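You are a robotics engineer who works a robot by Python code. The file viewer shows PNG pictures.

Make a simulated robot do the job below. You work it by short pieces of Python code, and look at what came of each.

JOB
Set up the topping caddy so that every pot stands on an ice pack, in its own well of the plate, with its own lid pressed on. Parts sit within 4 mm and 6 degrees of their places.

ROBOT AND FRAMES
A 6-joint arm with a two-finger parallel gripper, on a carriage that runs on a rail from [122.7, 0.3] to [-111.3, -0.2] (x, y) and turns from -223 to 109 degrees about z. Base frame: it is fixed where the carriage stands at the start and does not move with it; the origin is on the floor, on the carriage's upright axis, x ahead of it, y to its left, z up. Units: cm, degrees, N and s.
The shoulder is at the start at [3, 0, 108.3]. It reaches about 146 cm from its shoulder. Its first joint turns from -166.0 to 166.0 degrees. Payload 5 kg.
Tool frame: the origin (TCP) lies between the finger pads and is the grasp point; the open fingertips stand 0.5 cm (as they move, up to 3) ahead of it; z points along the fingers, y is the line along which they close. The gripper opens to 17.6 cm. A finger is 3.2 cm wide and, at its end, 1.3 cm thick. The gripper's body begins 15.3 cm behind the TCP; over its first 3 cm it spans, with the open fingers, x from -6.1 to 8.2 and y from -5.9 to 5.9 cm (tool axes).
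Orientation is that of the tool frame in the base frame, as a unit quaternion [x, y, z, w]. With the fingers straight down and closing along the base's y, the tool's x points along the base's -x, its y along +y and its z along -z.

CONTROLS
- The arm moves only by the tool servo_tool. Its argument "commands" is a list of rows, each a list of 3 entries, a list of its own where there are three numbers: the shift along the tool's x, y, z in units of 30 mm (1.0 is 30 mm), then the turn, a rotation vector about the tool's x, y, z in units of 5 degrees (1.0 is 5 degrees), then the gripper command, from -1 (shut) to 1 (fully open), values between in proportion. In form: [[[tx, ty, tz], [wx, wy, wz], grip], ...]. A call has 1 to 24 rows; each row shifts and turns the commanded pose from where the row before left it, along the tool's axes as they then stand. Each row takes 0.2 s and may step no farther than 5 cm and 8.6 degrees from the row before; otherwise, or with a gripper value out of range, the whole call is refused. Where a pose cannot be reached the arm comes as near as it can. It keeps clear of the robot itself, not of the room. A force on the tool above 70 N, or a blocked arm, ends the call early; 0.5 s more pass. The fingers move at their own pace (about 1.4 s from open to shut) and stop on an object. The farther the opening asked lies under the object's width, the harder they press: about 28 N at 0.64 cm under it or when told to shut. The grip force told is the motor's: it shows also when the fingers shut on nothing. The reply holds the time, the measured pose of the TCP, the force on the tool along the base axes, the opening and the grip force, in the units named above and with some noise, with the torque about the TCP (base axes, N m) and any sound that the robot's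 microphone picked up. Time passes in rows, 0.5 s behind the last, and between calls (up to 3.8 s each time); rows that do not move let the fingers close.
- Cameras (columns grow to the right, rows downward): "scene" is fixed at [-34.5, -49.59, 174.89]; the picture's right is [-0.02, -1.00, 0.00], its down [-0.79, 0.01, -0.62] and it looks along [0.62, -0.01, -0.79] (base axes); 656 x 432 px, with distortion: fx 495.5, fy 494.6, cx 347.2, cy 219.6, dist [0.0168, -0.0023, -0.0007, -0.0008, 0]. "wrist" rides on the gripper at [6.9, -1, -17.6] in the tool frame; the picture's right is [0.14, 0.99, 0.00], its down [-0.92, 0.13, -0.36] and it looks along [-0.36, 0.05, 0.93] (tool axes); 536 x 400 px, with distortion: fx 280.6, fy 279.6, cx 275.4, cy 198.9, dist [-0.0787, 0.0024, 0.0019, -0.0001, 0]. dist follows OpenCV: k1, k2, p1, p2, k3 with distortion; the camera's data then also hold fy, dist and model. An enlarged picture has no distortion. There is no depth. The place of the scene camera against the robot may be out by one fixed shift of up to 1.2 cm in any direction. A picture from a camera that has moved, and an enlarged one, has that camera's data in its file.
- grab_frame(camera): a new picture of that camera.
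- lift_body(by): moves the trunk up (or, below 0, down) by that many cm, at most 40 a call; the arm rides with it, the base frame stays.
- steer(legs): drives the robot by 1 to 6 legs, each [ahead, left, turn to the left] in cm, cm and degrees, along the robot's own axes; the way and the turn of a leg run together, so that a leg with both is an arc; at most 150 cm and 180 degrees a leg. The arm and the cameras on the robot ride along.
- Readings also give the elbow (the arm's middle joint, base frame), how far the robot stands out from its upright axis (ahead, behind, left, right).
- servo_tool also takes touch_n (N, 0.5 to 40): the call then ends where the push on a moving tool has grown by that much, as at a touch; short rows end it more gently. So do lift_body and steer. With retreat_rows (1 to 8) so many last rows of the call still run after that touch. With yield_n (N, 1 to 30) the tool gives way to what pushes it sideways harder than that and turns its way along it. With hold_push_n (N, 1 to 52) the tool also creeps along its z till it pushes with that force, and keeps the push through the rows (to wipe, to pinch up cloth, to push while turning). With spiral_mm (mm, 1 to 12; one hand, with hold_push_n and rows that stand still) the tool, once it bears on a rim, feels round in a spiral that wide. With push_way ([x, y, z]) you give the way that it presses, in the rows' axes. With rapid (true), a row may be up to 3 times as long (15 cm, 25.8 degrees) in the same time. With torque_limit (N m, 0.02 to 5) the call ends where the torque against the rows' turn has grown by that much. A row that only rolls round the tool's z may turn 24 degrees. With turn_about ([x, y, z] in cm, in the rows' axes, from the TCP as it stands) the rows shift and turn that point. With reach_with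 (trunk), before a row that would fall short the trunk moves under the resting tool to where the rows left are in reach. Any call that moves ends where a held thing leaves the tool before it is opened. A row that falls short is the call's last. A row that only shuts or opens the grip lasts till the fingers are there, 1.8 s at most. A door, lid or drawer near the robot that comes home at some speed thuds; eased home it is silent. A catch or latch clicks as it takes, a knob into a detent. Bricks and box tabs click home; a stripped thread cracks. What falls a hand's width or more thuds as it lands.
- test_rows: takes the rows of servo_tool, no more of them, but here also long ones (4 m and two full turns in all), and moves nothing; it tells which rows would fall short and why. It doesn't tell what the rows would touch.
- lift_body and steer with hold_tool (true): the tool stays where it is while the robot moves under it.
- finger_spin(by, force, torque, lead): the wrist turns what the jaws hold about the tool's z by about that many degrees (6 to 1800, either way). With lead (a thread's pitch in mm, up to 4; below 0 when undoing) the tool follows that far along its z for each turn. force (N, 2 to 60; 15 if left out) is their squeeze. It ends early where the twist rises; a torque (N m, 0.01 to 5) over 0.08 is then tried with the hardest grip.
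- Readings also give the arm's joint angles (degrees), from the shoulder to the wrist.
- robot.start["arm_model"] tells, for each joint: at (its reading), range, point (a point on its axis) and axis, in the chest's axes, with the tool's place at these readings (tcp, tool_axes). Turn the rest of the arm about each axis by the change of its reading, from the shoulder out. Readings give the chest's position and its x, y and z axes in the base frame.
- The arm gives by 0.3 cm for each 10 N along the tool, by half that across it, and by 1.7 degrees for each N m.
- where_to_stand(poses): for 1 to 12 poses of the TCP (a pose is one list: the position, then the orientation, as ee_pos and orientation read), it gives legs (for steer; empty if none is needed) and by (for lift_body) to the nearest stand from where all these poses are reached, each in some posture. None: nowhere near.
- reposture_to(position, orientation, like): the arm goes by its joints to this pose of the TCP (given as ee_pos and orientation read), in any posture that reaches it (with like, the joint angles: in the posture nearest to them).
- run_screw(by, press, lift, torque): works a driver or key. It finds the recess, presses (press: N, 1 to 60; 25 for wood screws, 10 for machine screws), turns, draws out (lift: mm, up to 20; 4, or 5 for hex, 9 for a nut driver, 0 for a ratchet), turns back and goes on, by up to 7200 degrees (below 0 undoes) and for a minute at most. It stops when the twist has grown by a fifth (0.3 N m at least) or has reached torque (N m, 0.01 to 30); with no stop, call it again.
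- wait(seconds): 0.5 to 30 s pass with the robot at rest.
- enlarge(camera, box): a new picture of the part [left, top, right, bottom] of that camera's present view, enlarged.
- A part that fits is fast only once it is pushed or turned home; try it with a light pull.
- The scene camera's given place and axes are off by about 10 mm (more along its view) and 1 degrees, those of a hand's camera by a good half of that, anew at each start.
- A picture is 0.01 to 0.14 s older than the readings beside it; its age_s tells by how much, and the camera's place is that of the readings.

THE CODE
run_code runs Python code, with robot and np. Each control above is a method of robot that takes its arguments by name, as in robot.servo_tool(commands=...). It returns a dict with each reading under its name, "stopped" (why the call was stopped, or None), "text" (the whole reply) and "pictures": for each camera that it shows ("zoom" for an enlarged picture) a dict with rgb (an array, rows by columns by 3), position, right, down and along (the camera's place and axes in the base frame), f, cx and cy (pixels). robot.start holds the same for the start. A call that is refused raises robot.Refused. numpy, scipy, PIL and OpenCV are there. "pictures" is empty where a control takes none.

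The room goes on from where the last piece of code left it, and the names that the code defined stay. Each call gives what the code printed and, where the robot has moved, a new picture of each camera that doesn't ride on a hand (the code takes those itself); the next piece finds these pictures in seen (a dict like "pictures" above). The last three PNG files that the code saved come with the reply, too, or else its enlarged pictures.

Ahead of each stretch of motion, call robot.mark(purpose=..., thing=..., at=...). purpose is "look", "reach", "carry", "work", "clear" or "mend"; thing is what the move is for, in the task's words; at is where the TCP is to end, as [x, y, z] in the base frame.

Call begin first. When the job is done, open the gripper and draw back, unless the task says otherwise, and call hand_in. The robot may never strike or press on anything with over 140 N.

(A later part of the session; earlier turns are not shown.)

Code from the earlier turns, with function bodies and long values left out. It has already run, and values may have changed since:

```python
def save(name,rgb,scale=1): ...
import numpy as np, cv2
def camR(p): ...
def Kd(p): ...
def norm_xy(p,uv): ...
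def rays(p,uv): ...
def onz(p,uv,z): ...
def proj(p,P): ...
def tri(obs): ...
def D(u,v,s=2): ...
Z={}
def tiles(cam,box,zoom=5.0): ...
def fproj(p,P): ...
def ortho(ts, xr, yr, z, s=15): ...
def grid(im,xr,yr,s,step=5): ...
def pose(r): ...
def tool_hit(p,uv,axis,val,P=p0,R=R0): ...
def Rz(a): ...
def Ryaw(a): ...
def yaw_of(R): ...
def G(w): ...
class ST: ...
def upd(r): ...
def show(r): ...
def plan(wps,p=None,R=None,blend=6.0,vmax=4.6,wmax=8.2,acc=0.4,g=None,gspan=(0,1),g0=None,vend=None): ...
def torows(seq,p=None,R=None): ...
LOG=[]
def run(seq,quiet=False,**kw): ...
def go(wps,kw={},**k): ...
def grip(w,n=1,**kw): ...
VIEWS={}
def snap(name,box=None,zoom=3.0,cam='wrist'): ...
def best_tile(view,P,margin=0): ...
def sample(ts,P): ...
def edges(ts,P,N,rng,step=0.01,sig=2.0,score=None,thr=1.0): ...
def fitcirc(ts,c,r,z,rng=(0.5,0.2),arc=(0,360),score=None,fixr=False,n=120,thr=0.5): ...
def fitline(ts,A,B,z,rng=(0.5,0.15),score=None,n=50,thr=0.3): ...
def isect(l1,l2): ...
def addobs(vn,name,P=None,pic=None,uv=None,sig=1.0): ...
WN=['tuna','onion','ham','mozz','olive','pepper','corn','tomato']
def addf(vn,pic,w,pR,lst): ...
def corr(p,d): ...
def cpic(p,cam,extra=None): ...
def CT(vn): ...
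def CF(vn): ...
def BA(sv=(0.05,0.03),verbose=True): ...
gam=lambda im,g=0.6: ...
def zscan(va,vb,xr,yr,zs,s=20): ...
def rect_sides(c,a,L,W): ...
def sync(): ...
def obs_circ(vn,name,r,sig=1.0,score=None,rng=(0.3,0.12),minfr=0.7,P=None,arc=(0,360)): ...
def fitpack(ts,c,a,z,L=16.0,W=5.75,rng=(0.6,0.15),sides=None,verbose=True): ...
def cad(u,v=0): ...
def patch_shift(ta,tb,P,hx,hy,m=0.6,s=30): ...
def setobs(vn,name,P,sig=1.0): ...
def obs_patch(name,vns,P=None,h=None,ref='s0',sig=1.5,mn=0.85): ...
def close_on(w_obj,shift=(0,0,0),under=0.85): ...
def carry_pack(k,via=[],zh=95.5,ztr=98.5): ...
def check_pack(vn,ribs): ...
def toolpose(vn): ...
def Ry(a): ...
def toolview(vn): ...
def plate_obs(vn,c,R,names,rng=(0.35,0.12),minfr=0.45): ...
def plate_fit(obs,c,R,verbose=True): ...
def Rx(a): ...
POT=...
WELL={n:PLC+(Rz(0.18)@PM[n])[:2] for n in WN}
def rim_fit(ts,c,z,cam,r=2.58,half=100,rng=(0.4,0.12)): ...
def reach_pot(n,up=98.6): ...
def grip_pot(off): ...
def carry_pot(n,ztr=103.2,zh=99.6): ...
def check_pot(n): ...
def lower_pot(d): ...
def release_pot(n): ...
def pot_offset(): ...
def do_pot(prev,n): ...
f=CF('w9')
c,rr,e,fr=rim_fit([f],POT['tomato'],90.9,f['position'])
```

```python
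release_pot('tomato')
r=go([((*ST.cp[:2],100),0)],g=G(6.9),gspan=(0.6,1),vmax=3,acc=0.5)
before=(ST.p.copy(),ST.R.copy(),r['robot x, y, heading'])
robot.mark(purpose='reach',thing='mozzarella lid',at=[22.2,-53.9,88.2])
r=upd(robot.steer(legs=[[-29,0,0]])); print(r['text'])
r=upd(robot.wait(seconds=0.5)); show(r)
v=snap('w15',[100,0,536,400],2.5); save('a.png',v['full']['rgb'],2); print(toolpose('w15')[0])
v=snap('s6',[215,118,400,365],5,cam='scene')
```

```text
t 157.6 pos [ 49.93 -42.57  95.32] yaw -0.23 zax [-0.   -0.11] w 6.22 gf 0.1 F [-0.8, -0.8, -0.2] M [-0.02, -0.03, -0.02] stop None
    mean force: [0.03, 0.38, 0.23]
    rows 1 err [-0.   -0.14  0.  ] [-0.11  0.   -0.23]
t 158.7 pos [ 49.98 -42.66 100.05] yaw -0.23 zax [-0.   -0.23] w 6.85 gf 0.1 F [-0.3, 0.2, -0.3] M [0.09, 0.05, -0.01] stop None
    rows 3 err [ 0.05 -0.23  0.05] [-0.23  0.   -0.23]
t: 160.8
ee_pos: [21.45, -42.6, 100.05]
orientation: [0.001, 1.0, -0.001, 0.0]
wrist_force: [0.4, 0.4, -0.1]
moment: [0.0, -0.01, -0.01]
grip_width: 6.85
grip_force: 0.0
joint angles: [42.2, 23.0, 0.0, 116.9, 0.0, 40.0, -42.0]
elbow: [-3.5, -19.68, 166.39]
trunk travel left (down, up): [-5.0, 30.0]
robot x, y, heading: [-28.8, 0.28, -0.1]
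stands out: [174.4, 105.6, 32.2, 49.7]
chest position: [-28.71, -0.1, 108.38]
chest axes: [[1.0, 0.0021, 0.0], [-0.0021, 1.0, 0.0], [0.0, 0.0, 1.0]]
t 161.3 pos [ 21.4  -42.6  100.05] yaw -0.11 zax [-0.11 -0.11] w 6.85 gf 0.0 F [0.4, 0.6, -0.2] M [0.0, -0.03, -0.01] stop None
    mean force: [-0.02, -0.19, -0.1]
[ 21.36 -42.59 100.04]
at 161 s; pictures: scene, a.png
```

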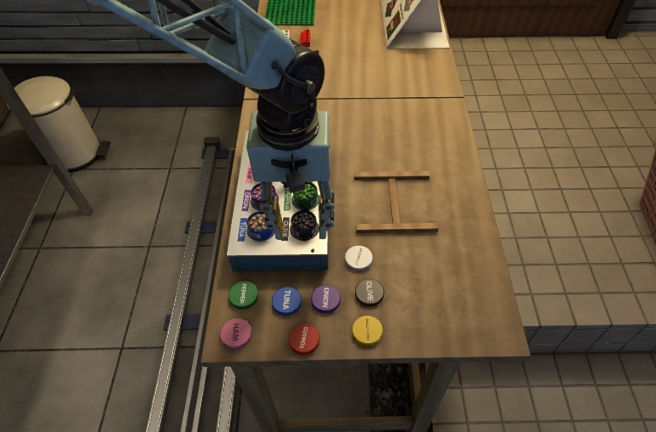

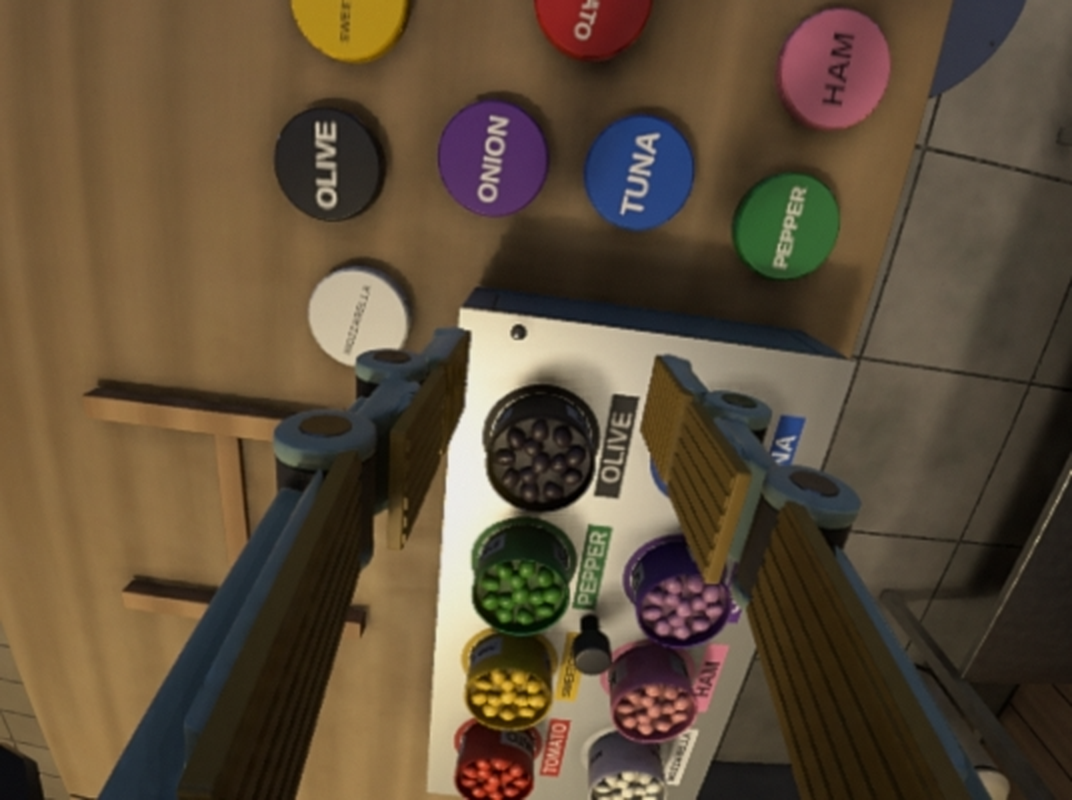

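```python
ST.cp=np.array([21.35,-42.5,100.03]); ST.cR=Ryaw(0.0)
for n in('tuna','onion','pepper','ham'): obs_patch('lid_t'+n,['w15','s6'])
LID={'corn':(6.44,-54.85),'ham':(6.24,-30.05),'onion':(13.27,-46.88),'pepper':(14.42,-30.5),'tomato':(4.91,-42.91),'tuna':(12.92,-39.17),'olive':(14.6,-55.6),'mozz':(22.3,-53.9)}
for n,c in LID.items():
    o=[]
    for vn in('s6','w15'):
        f=CF(vn); cc,rr,e,fr=rim_fit(CT(vn),c,85.88,f['position'],r=2.92,half=100,rng=(0.5,0.15,0.08)); o.append((cc,round(float(rr),2),round(fr,2)))
    print(n,o)
f=CF('w15')
for n in WN:
    cc,rr,e,fr=rim_fit(CT('w15'),WELL[n],93.85,f['position'],r=2.58,half=100,rng=(0.35,0.12)); print(n,cc-WELL[n],round(rr,2),round(fr,2))
z=robot.enlarge(camera='scene',box=[335,235,395,315])['pictures']['zoom']; Z['lid']=z; save('a.png',gam(z['rgb'],0.8),2)
z=robot.enlarge(camera='scene',box=[215,310,275,355])['pictures']['zoom']; Z['lid2']=z; save('b.png',gam(z['rgb'],0.8),2)
xr=(18,58);yr=(-49,-27)
save('c.png',np.hstack([grid(ortho(CT(vn),xr,yr,93.85,26),xr,yr,26) for vn in('s6','w15')]))
```

```text
lid_ttuna w15 [ 0.18 -0.09] 0.98
lid_ttuna s6 [0. 0.] 1.0
lid_tonion w15 [ 0.18 -0.1 ] 0.97
lid_tonion s6 [0. 0.] 0.99
lid_tpepper w15 [ 0.19 -0.08] 0.98
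lid_tpepper s6 [0. 0.] 1.0
lid_tham w15 [ 0.17 -0.08] 0.99
lid_tham s6 [0. 0.] 1.0
corn [(array([  6.44, -54.9 ]), 2.84, 0.88), (array([  6.71, -54.97]), 2.82, 0.32)]
ham [(array([  6.25, -30.06]), 2.85, 0.93), (array([  6.44, -30.17]), 2.92, 0.97)]
onion [(array([ 13.33, -46.88]), 2.78, 1.0), (array([ 13.48, -47.08]), 2.81, 0.8)]
pepper [(array([ 14.47, -30.48]), 2.79, 1.0), (array([ 14.63, -30.54]), 2.78, 0.81)]
tomato [(array([  4.93, -42.9 ]), 2.78, 0.97), (array([  5.07, -42.94]), 2.73, 0.28)]
tuna [(array([ 12.98, -39.15]), 2.78, 0.97), (array([ 13.14, -39.27]), 2.92, 0.84)]
olive [(array([ 14.66, -55.62]), 2.77, 1.0), (array([ 14.83, -55.66]), 2.9, 1.0)]
mozz [(array([ 22.81, -53.71]), 2.92, 0.98), (array([ 22.8 , -54.24]), 2.41, 0.45)]
tuna [-0.11 -0.15] 2.68 0.26
onion [ 0.14 -0.1 ] 2.6 0.73
ham [0.43 0.04] 2.46 0.98
mozz [0.62 0.  ] 2.46 0.65
olive [ 0.28 -0.03] 2.59 0.98
pepper [ 0.28 -0.1 ] 2.61 0.82
corn [ 0.26 -0.01] 2.53 0.78
tomato [ 0.3  -0.08] 2.61 0.82
at 161 s; pictures: a.png, b.png, c.png
```

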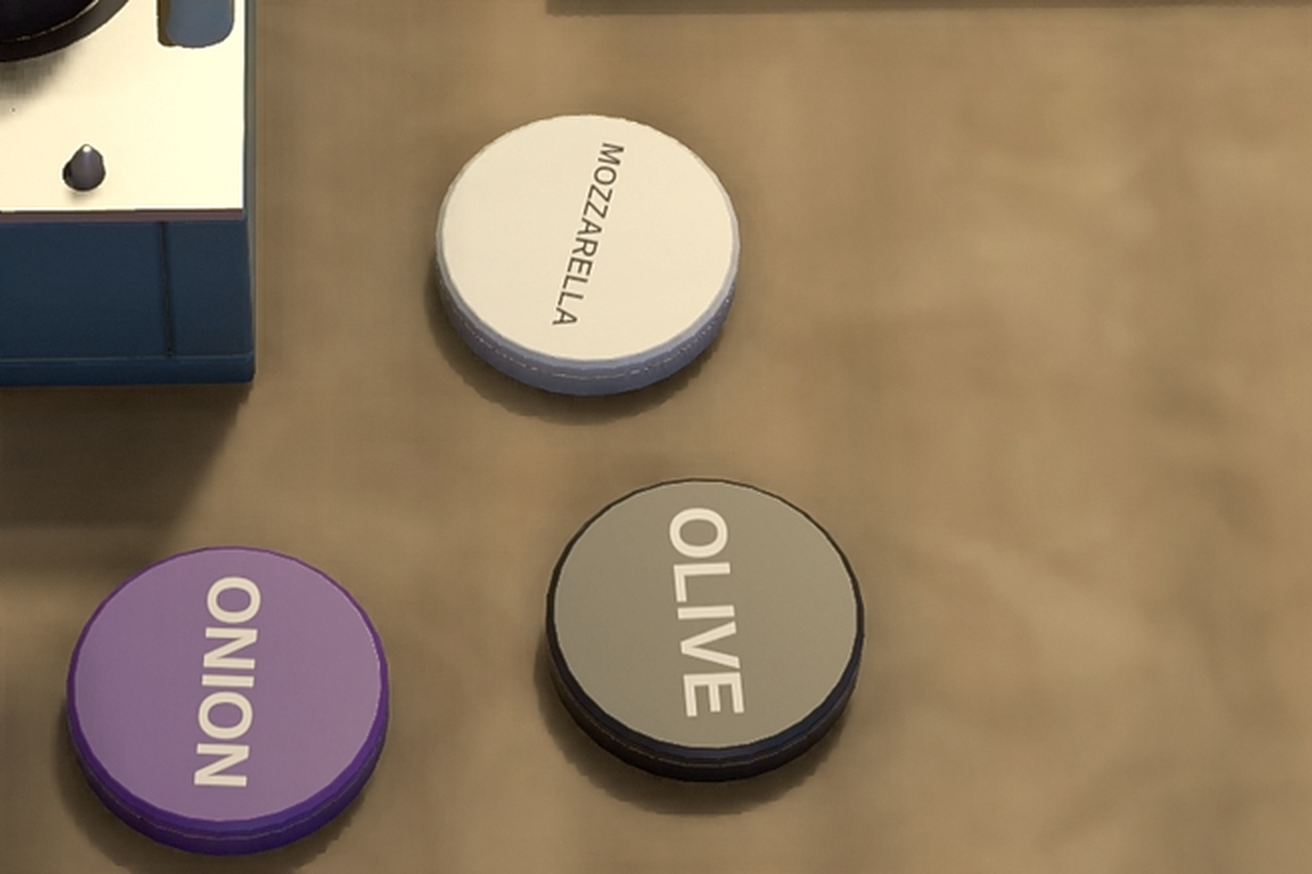

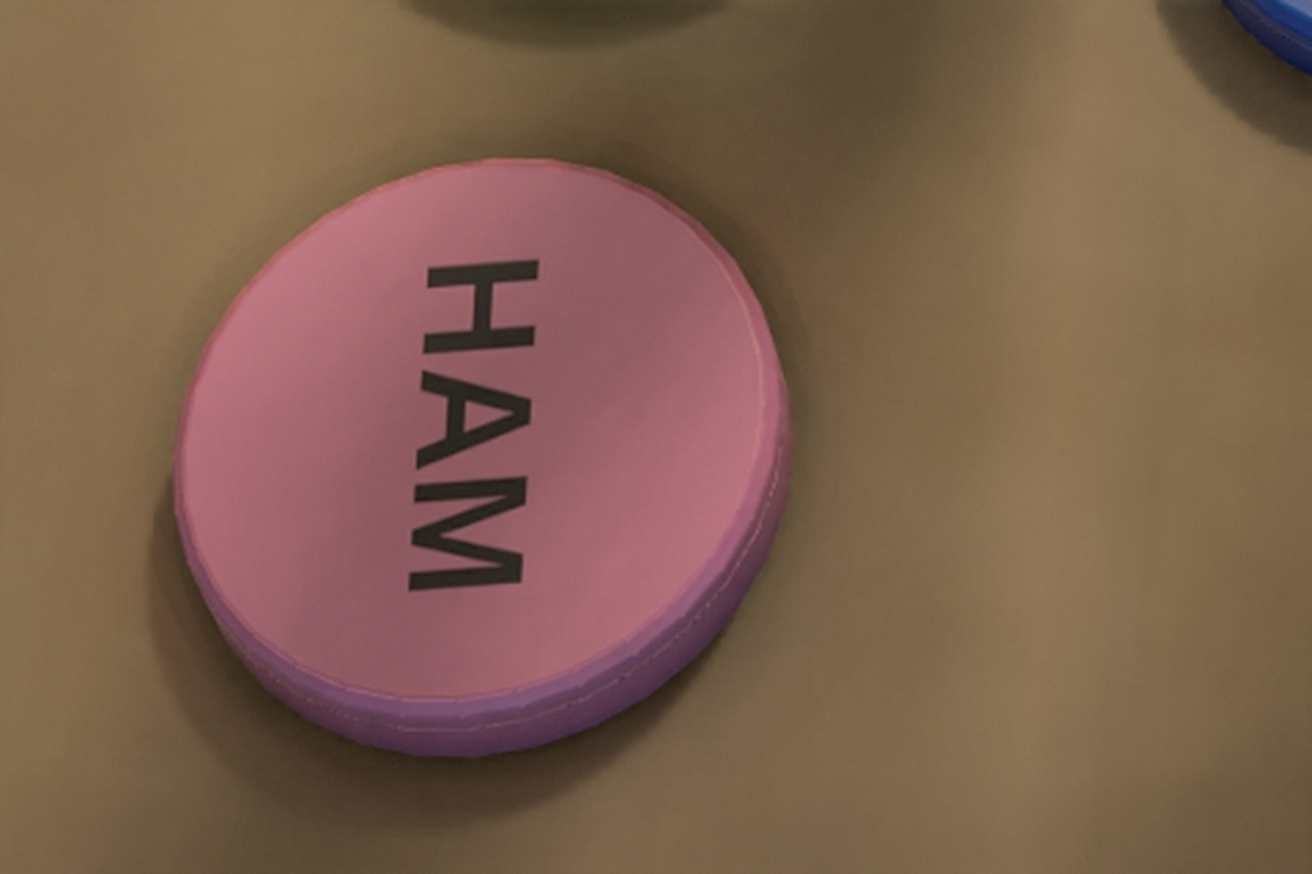

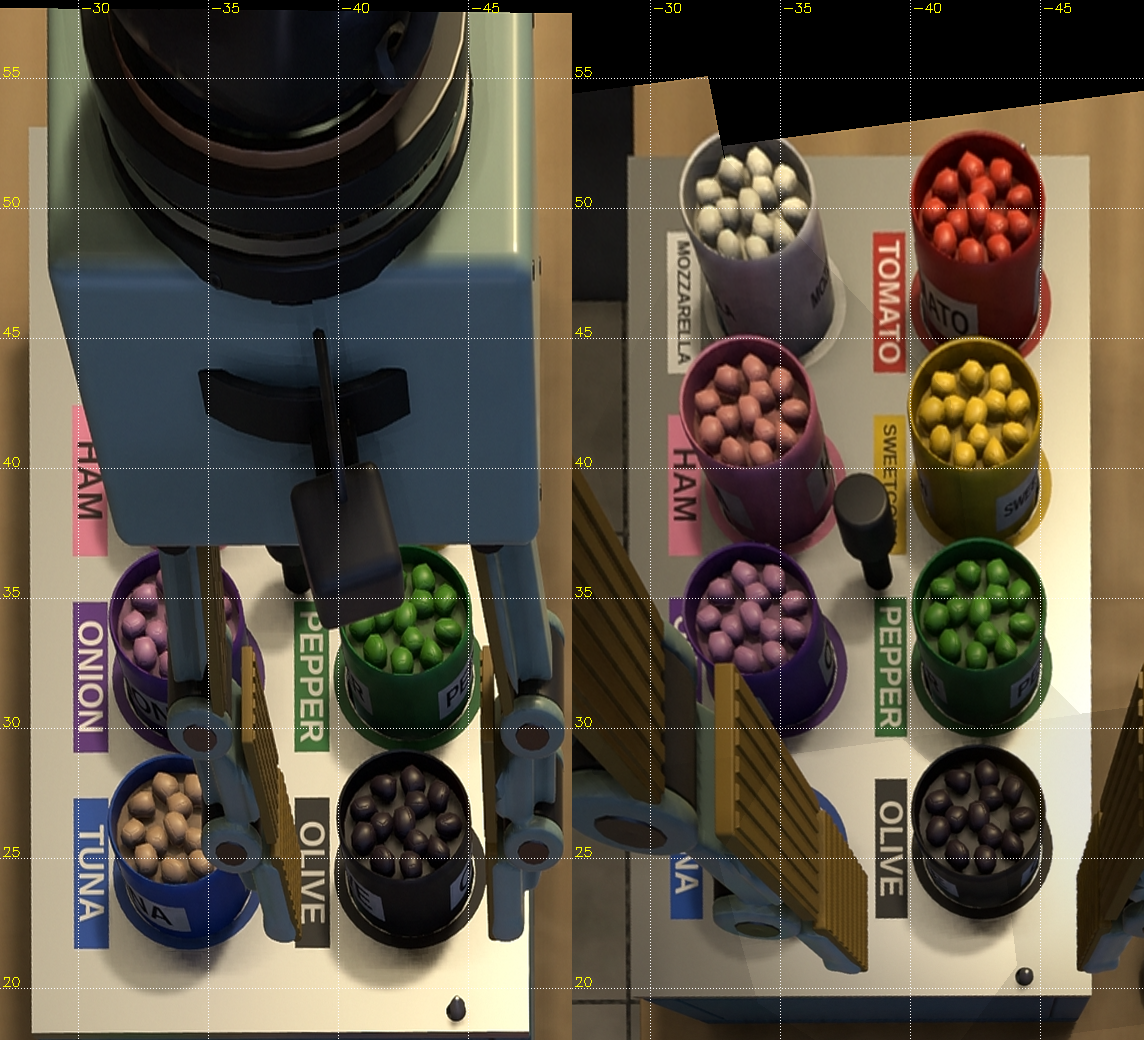

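```python
LID.update({'mozz':(22.81,-53.71),'olive':(14.62,-55.62)}); SH=np.array([0.12,-0.05])
t=np.array(LID['mozz'])+SH
r=go([((*t,99),46),((*t,94),50),((*t,88.4),50)],blend=[3,1],vend=0.22)
v=snap('t',[205,115,355,250],3.5); p,R=toolpose('t'); print(p); save('a.png',v['full']['rgb'],2)
ts=toolview('t'); zr=85.95-p[2]
print(fitcirc(ts,(0,0),2.78,zr,rng=(0.3,0.08)),fitcirc(ts,(0,0),2.92,zr-0.12,rng=(0.3,0.1),arc=(-100,100)))
save('b.png',grid(ortho(ts,(-5,5),(-5,5),zr,80),(-5,5),(-5,5),80,1))
v=snap('s7',[222,118,335,270],5,cam='scene')
save('c.png',grid(ortho(CT('s7'),xr,yr,93.85,26),xr,yr,26))
```

```text
t 163.9 pos [ 22.82 -53.86  88.53] yaw 49.95 zax [0. 0.] w 6.85 gf 0.0 F [1.2, -0.6, 0.4] M [-0.04, 0.01, 0.0] stop None
    rows 11 err [-0.11 -0.1   0.13] [ 0.    0.   -0.05]
[ 22.87 -53.84  88.36]
(array([-0.04, -0.07]), np.float64(2.864953177577874), 0.014896138215330534, 0.8083333333333333) (array([ 0.13, -0.02]), np.float64(2.789240695875853), 0.01214518039643342, 0.9333333333333333)
at 164 s; pictures: scene, a.png, b.png, c.png
```

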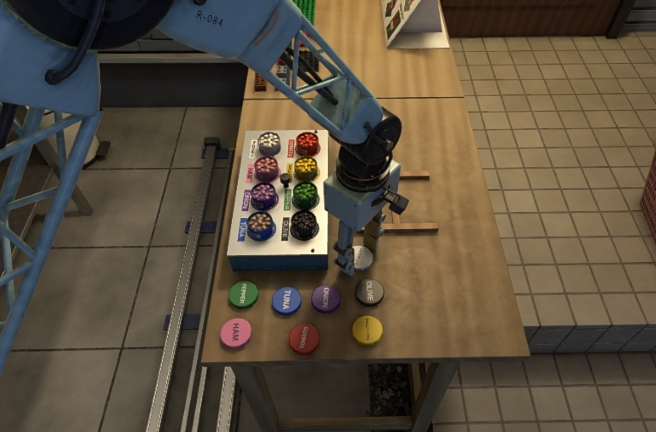

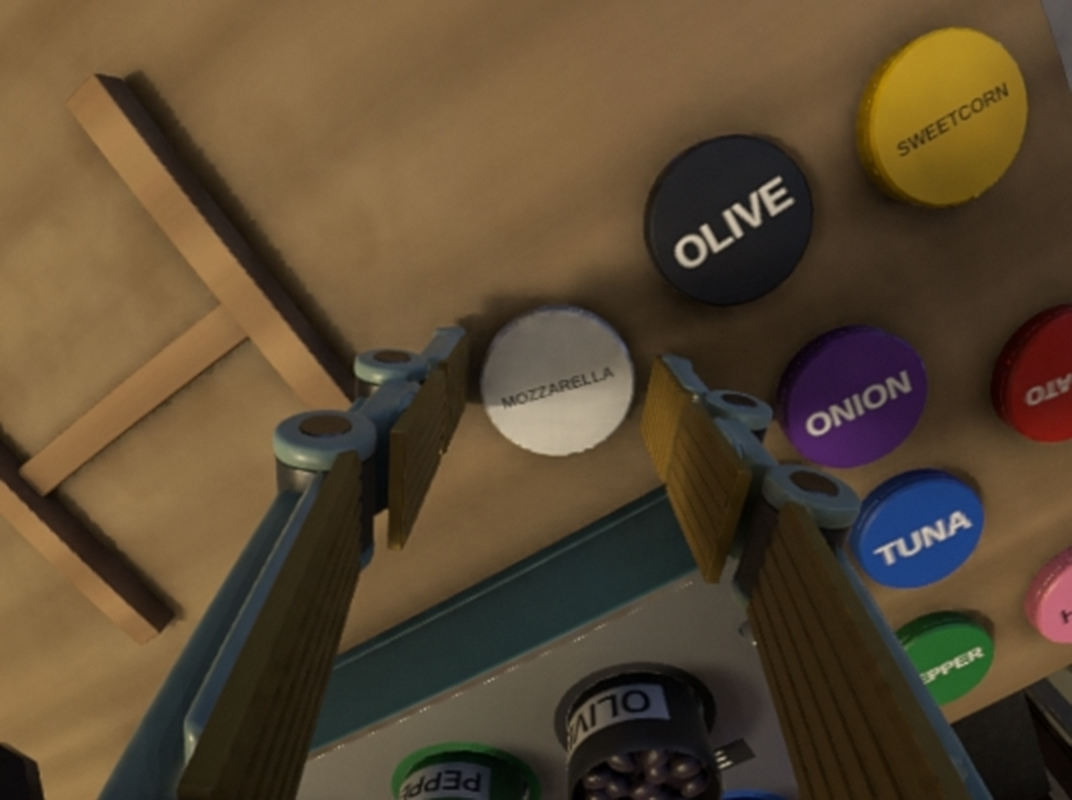

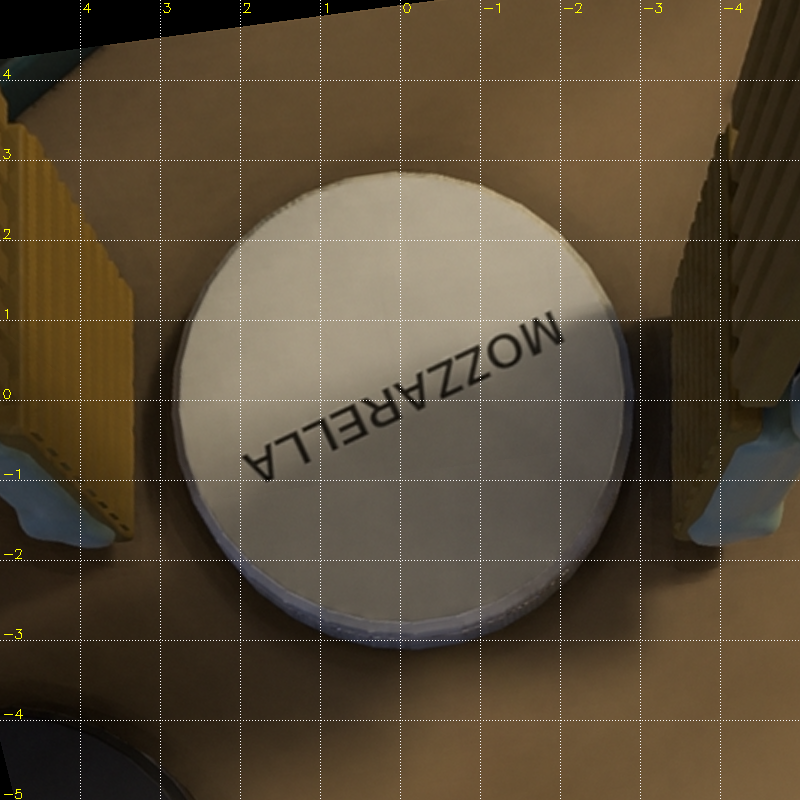

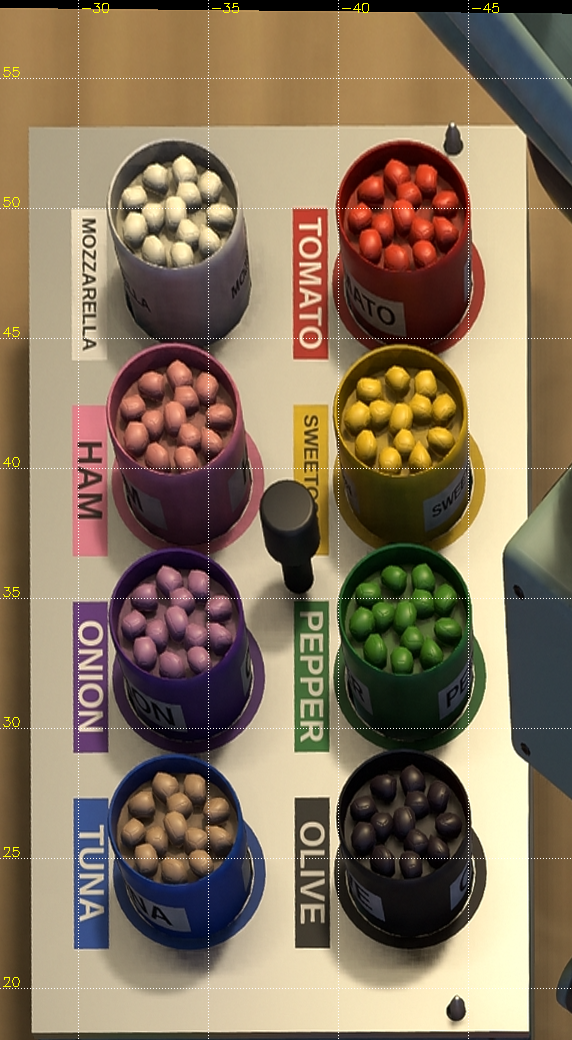

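```python
ZPL=91.12; ZT=93.85
RIM={}
ts=CT('s7'); f=CF('s7'); im=ortho(ts,xr,yr,ZT,30)
for n in WN:
    best=None
    c=WELL[n].copy()
    cc,rr,e,fr=fitcirc(ts,c,2.6,ZT,rng=(0.25,0.1),arc=(-105,105),fixr=True)
    c2,r2,e2,f2=fitcirc(ts,cc,2.6,ZT,rng=(0.07,),arc=(-105,105))
    c3,r3,e3,f3=fitcirc(ts,cc,2.46,ZT,rng=(0.08,0.06))
    print(n,cc-c,round(fr,2),'|',c2-c,round(r2,3),round(f2,2),'| inner',c3-c,round(r3,3),round(f3,2)); RIM[n]=cc
    cv2.circle(im,(int(round((yr[1]-cc[1])*30*16)),int(round((xr[1]-cc[0])*30*16))),int(2.6*30*16),(0,255,255),1,cv2.LINE_AA,4)
save('c.png',im)
r=close_on(5.85,shift=(0.03,0,-0.2),under=0.9)
v=snap('t',[205,115,355,250],3.5); gp=toolpose('t')[0]; gpr=ST.p.copy(); print(gp)
t=RIM['mozz']+SH
robot.mark(purpose='carry',thing='mozzarella lid',at=[*t,96.4])
r=go([((*ST.cp[:2],100.2),47),((t[0]-1.5,t[1]-1,100.5),1),((*t,98.4),0)],blend=[3,1.5],vend=0.25)
r=upd(robot.wait(seconds=0.5)); show(r)
v=snap('w16',[120,0,430,330],3); save('a.png',v['full']['rgb'],2); p,R=toolpose('w16'); print(p,yaw_of(R),np.degrees(R[:2,2]))
z=robot.enlarge(camera='scene',box=[235,105,315,175])['pictures']['zoom']; Z['l1']=z; save('b.png',gam(z['rgb'],0.8),2)
```

```text
tuna [-0.09  0.07] 0.81 | [-0.08  0.07] 2.595 0.94 | inner [-0.04  0.08] 2.446 0.88
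onion [-0.07 -0.02] 0.72 | [-0.09 -0.02] 2.61 0.82 | inner [0.01 0.02] 2.462 0.57
ham [-0.01  0.04] 0.72 | [-0.01  0.04] 2.599 0.8 | inner [0.06 0.06] 2.468 0.42
mozz [ 0.1  -0.03] 0.63 | [ 0.13 -0.03] 2.583 0.78 | inner [ 0.17 -0.01] 2.462 0.53
olive [0.08 0.07] 0.84 | [0.1  0.07] 2.59 0.97 | inner [0.14 0.08] 2.446 0.93
pepper [0.08 0.  ] 0.79 | [0.08 0.  ] 2.605 0.87 | inner [0.17 0.02] 2.463 0.6
corn [-0.09  0.14] 0.77 | [-0.1   0.14] 2.607 0.87 | inner [-0.01  0.15] 2.464 0.54
tomato [0.07 0.02] 0.94 | [0.08 0.02] 2.584 0.96 | inner [0.11 0.02] 2.447 0.84
t 164.6 pos [ 22.91 -53.79  88.39] yaw 49.95 zax [0. 0.] w 5.82 gf 21.0 F [0.8, 0.0, 0.7] M [-0.01, 0.02, -0.02] stop None
    rows 2 err [-0.05 -0.03  0.19] [ 0.    0.   -0.05]
[ 22.81 -53.85  88.26]
t 166.7 pos [ 35.22 -44.65 100.42] yaw 24.96 zax [-0.24 -0.52] w 4.91 gf 0.1 F [1.5, 2.8, 0.9] M [-0.42, 0.26, -0.04] stop stopped in row 9: the held thing left the tool; the commanded pose is now the measured one
    heard: thud
    rows 13 err [0. 0. 0.] [0. 0. 0.]
t 167.2 pos [ 35.19 -44.69 100.33] yaw 24.96 zax [-0.46 -0.57] w 4.91 gf 0.1 F [-0.2, 0.4, -0.4] M [-0.06, 0.0, -0.02] stop None
    mean force: [0.07, 0.03, 0.07]
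[ 35.09 -44.66 100.27] 25.09741362587115 [-0.5  -0.65]
at 167 s; pictures: scene, c.png, a.png, b.png
```

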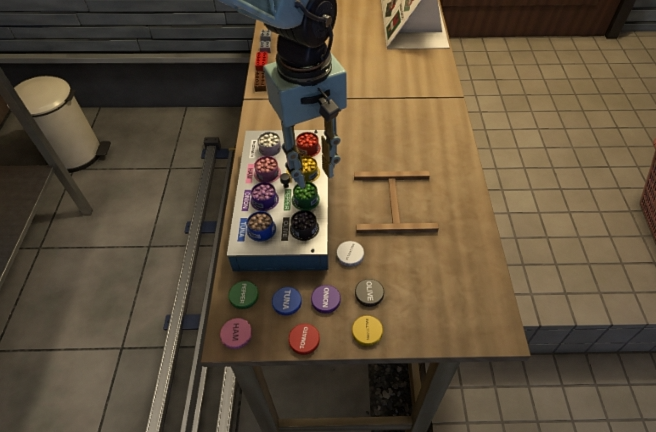

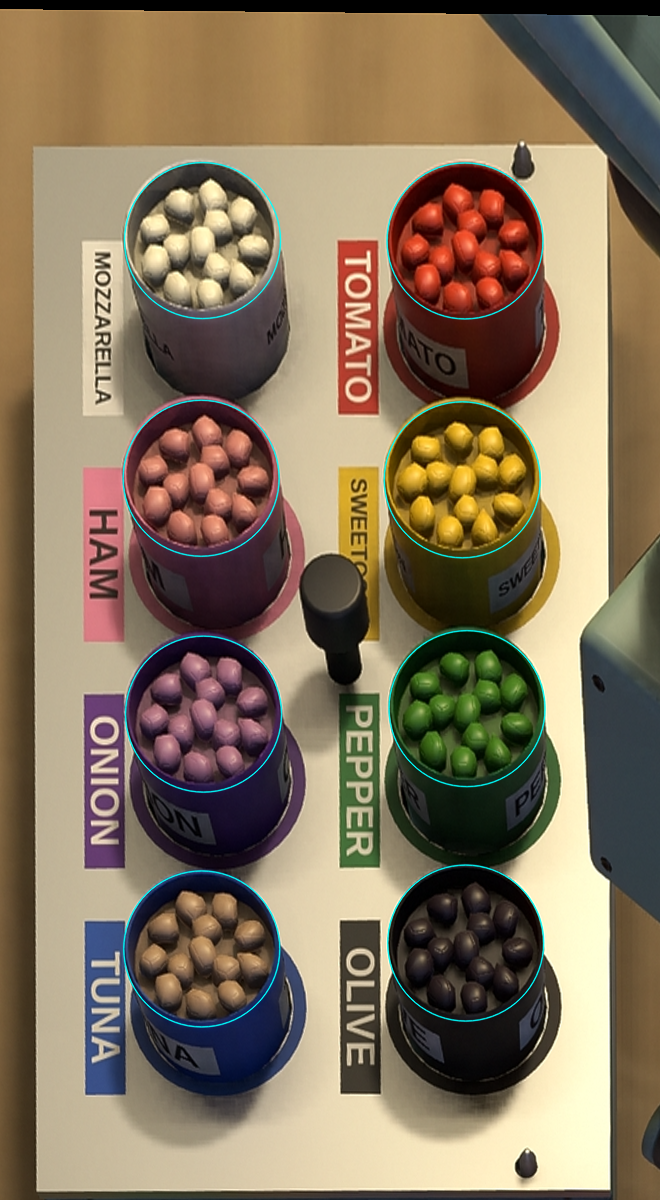

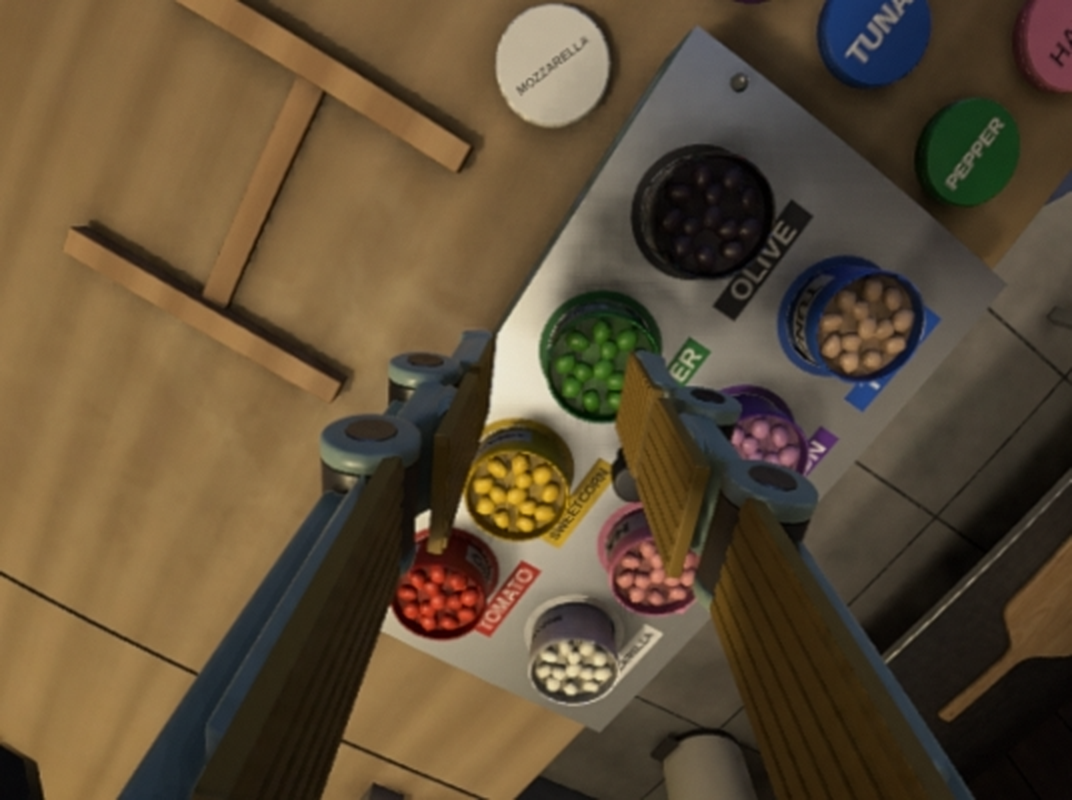

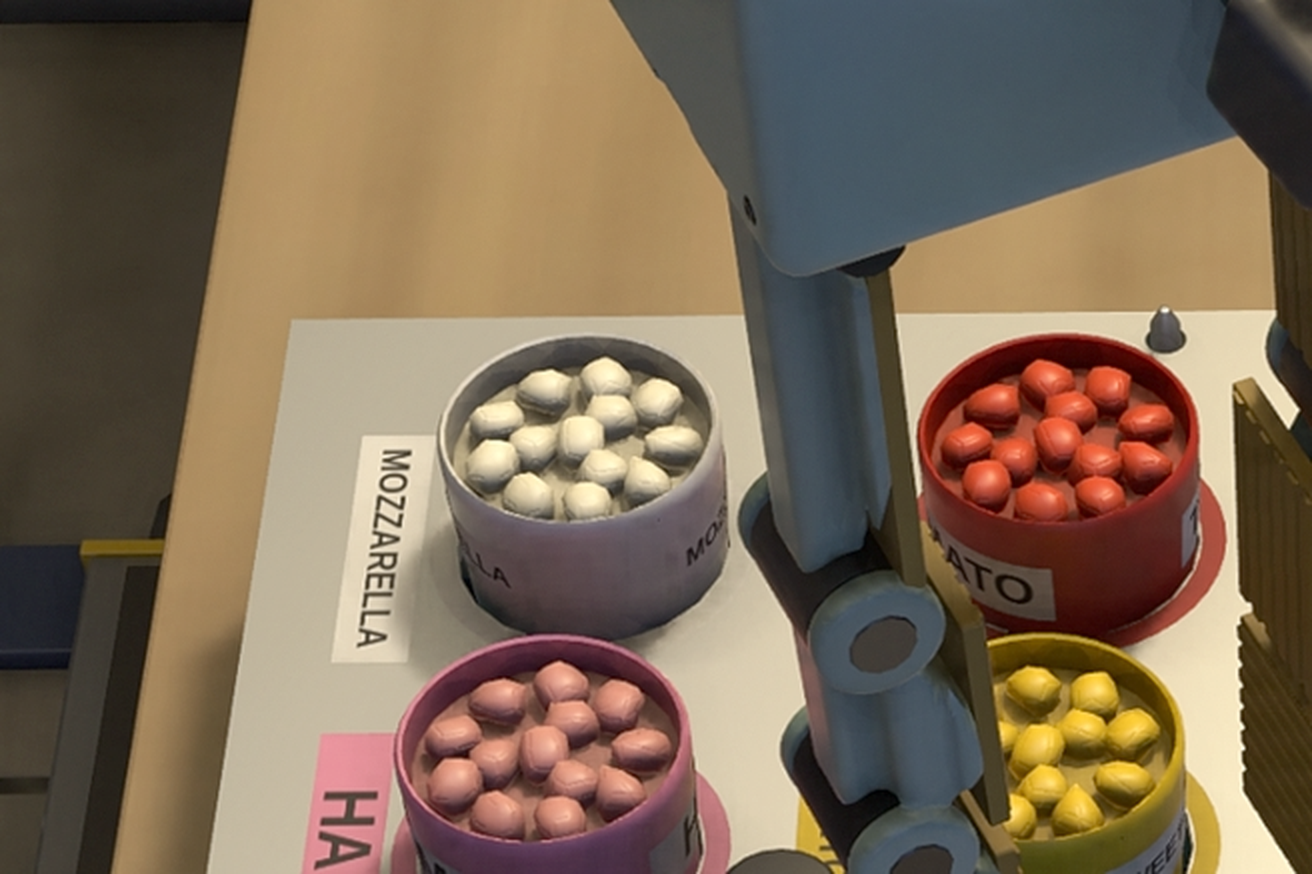

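```python
VIEWS['lidgrip']=VIEWS['t']; v=VIEWS['lidgrip']; print(len(v['tiles']))
p,R=toolpose('lidgrip'); ts=toolview('lidgrip'); zr=85.95-p[2]; print(p,zr)
print(fitcirc(ts,(0,0),2.78,zr,rng=(0.3,0.08)),fitcirc(ts,(0,0),2.78,zr,rng=(0.08,0.05)))
save('a.png',grid(gam(ortho(ts,(-4.5,4.5),(-5.5,5.5),zr,110),0.8),(-4.5,4.5),(-5.5,5.5),110,1))
for l in LOG[-3:]: print(l['text'],'\n')
z=robot.enlarge(camera='scene',box=[315,225,385,280])['pictures']['zoom']; save('b.png',gam(z['rgb'],0.8),2)
v=snap('s8',[315,225,400,350],5,cam='scene')
f=CF('s8'); c0=onz(f,(350.5,252),85.9); print(c0,rim_fit(CT('s8'),c0,85.88,f['position'],r=2.92,rng=(0.6,0.15,0.08)))
```

```text
2
[ 22.81 -53.85  88.26] -2.305831997279725
(array([ 0.02, -0.04]), np.float64(2.878325704270966), 0.01636059987093219, 0.7666666666666667) (array([0.07, 0.  ]), np.float64(2.7878541322051498), 0.004883411399396964, 0.85)
t: 163.9
ee_pos: [22.82, -53.86, 88.53]
orientation: [-0.422, 0.906, 0.0, 0.0]
wrist_force: [1.2, -0.6, 0.4]
moment: [-0.04, 0.01, 0.0]
grip_width: 6.85
grip_force: 0.0
joint angles: [48.0, 36.3, 0.0, 109.1, -0.1, 34.6, -97.7]
elbow: [2.63, -31.3, 158.25]
joints allow a turn about the tool's z of: [270.0, -70.0]
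trunk travel left (down, up): [-5.0, 30.0]
robot x, y, heading: [-28.56, -0.28, -0.0]
stands out: [174.5, 105.5, 32.2, 61.8]
chest position: [-28.78, 0.05, 108.39]
chest axes: [[1.0, 0.002, 0.0], [-0.002, 1.0, -0.0001], [0.0, 0.0001, 1.0]] 

t: 164.6
ee_pos: [22.91, -53.79, 88.39]
orientation: [-0.422, 0.906, 0.0, 0.0]
wrist_force: [0.8, 0.0, 0.7]
moment: [-0.01, 0.02, -0.02]
grip_width: 5.82
grip_force: 21.0
joint angles: [48.0, 36.5, 0.0, 109.2, -0.1, 34.3, -97.7]
elbow: [2.85, -31.39, 157.74]
joints allow a turn about the tool's z of: [270.0, -70.0]
trunk travel left (down, up): [-5.0, 30.0]
robot x, y, heading: [-28.56, -0.28, -0.0]
stands out: [174.5, 105.5, 32.2, 61.9]
chest position: [-28.78, 0.04, 108.39]
chest axes: [[1.0, 0.0021, 0.0], [-0.0021, 1.0, 0.0], [0.0, 0.0, 1.0]] 

t: 166.7
ee_pos: [35.22, -44.65, 100.42]
orientation: [-0.216, 0.976, -0.004, -0.003]
wrist_force: [1.5, 2.8, 0.9]
moment: [-0.42, 0.26, -0.04]
grip_width: 4.91
grip_force: 0.1
joint angles: [36.2, 31.0, 0.0, 100.7, -0.6, 48.1, -60.6]
elbow: [4.33, -21.85, 161.35]
joints allow a turn about the tool's z of: [230.0, -110.0]
trunk travel left (down, up): [-5.0, 30.0]
robot x, y, heading: [-28.6, -0.26, -0.0]
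stands out: [174.5, 105.5, 32.4, 51.5]
chest position: [-28.64, 0.25, 108.32]
chest axes: [[1.0, 0.0016, -0.0012], [-0.0016, 1.0, -0.0016], [0.0012, 0.0016, 1.0]]
heard: thud
stopped in row 9: the held thing left the tool; the commanded pose is now the measured one 

[ 24.05 -52.02  85.9 ] (array([ 24.08, -51.98]), np.float64(2.8519696654975917), 0.009972664787035068, 0.95)
at 167 s; pictures: a.png, b.png
```

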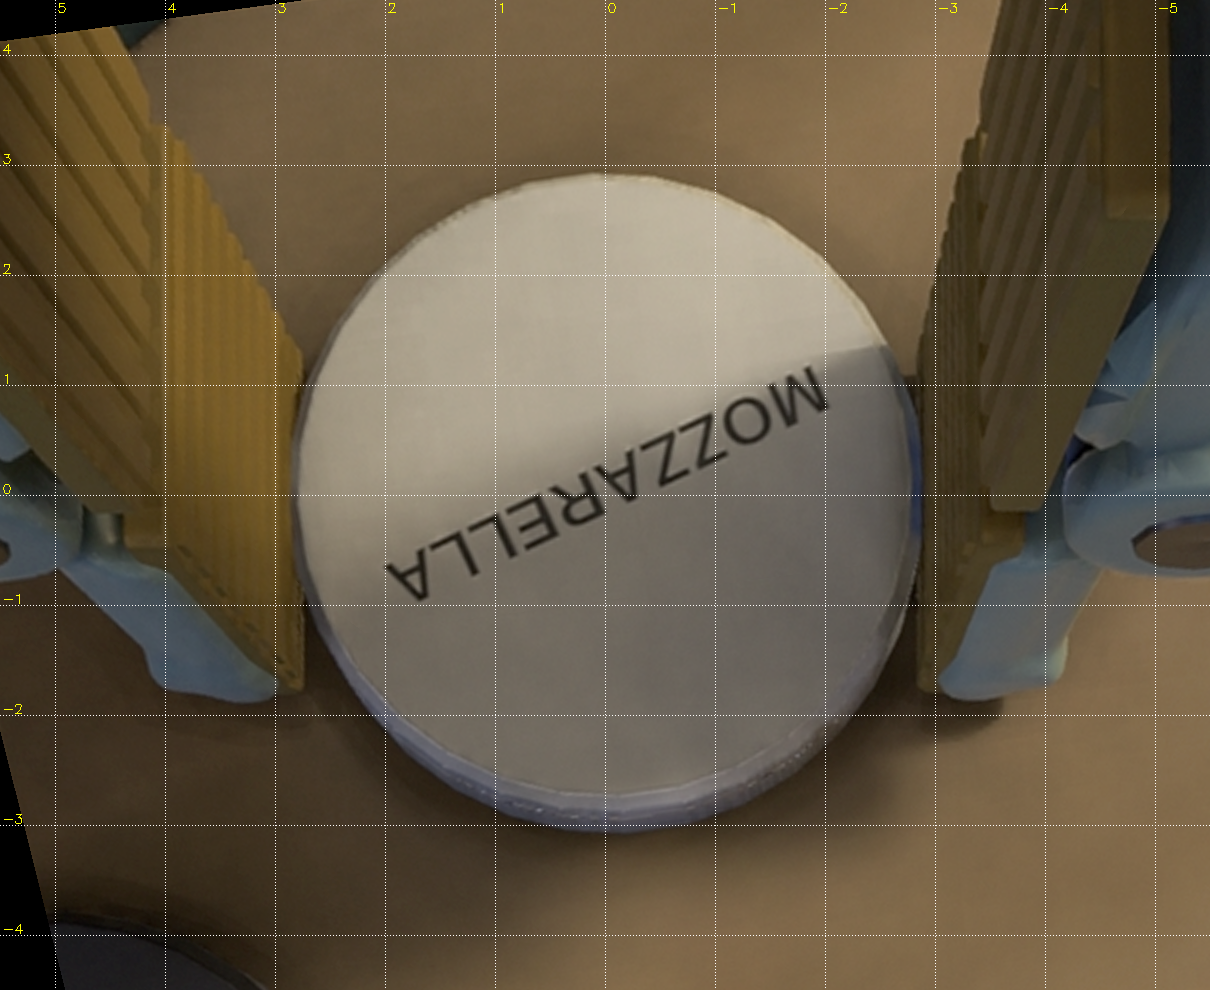

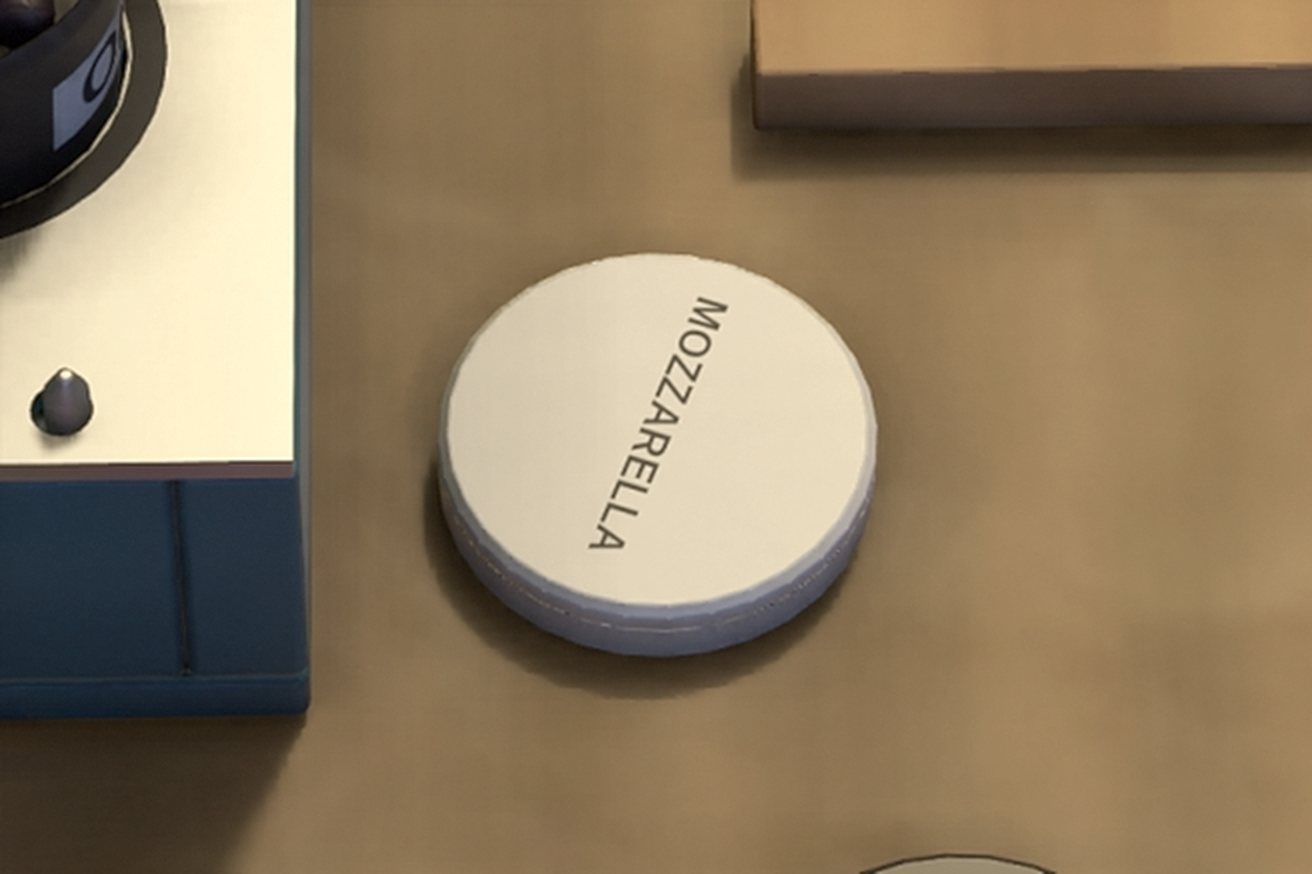

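```python
xr2=(10,34);yr2=(-60,-44)
save('c.png',grid(ortho(CT('s8'),xr2,yr2,86.3,36),xr2,yr2,36,2))
LID['mozz']=(24.08,-51.98); ST.g=G(4.95)
t=np.array(LID['mozz'])+np.array([0.1,-0.05])
robot.mark(purpose='mend',thing='mozzarella lid',at=[*t,87.9])
r=go([((t[0]+1,t[1],99.5),80),((*t,94),90),((*t,89.6),90)],blend=[3,1],vend=0.3,g=G(6.8),gspan=(0,0.6))
v=snap('t',[205,115,355,250],3.5); p,R=toolpose('t'); print(p); save('a.png',v['full']['rgb'],2)
ts=toolview('t'); zr=85.95-p[2]
print(fitcirc(ts,(0,0),2.86,zr,rng=(0.35,0.1)))
save('b.png',grid(ortho(ts,(-5,5),(-5,5),zr,80),(-5,5),(-5,5),80,1))
```

```text
t 170.0 pos [ 23.88 -52.14  89.33] yaw 89.68 zax [-0.24 -0.24] w 6.77 gf 0.1 F [0.3, -1.1, -0.3] M [0.01, 0.01, 0.03] stop None
    rows 11 err [-0.3  -0.11 -0.27] [-0.24  0.24 -0.32]
[ 23.92 -52.11  89.31]
(array([ 0.09, -0.22]), np.float64(2.8880303651600863), 0.006744230936913453, 0.7833333333333333)
at 170 s; pictures: scene, c.png, a.png, b.png
```

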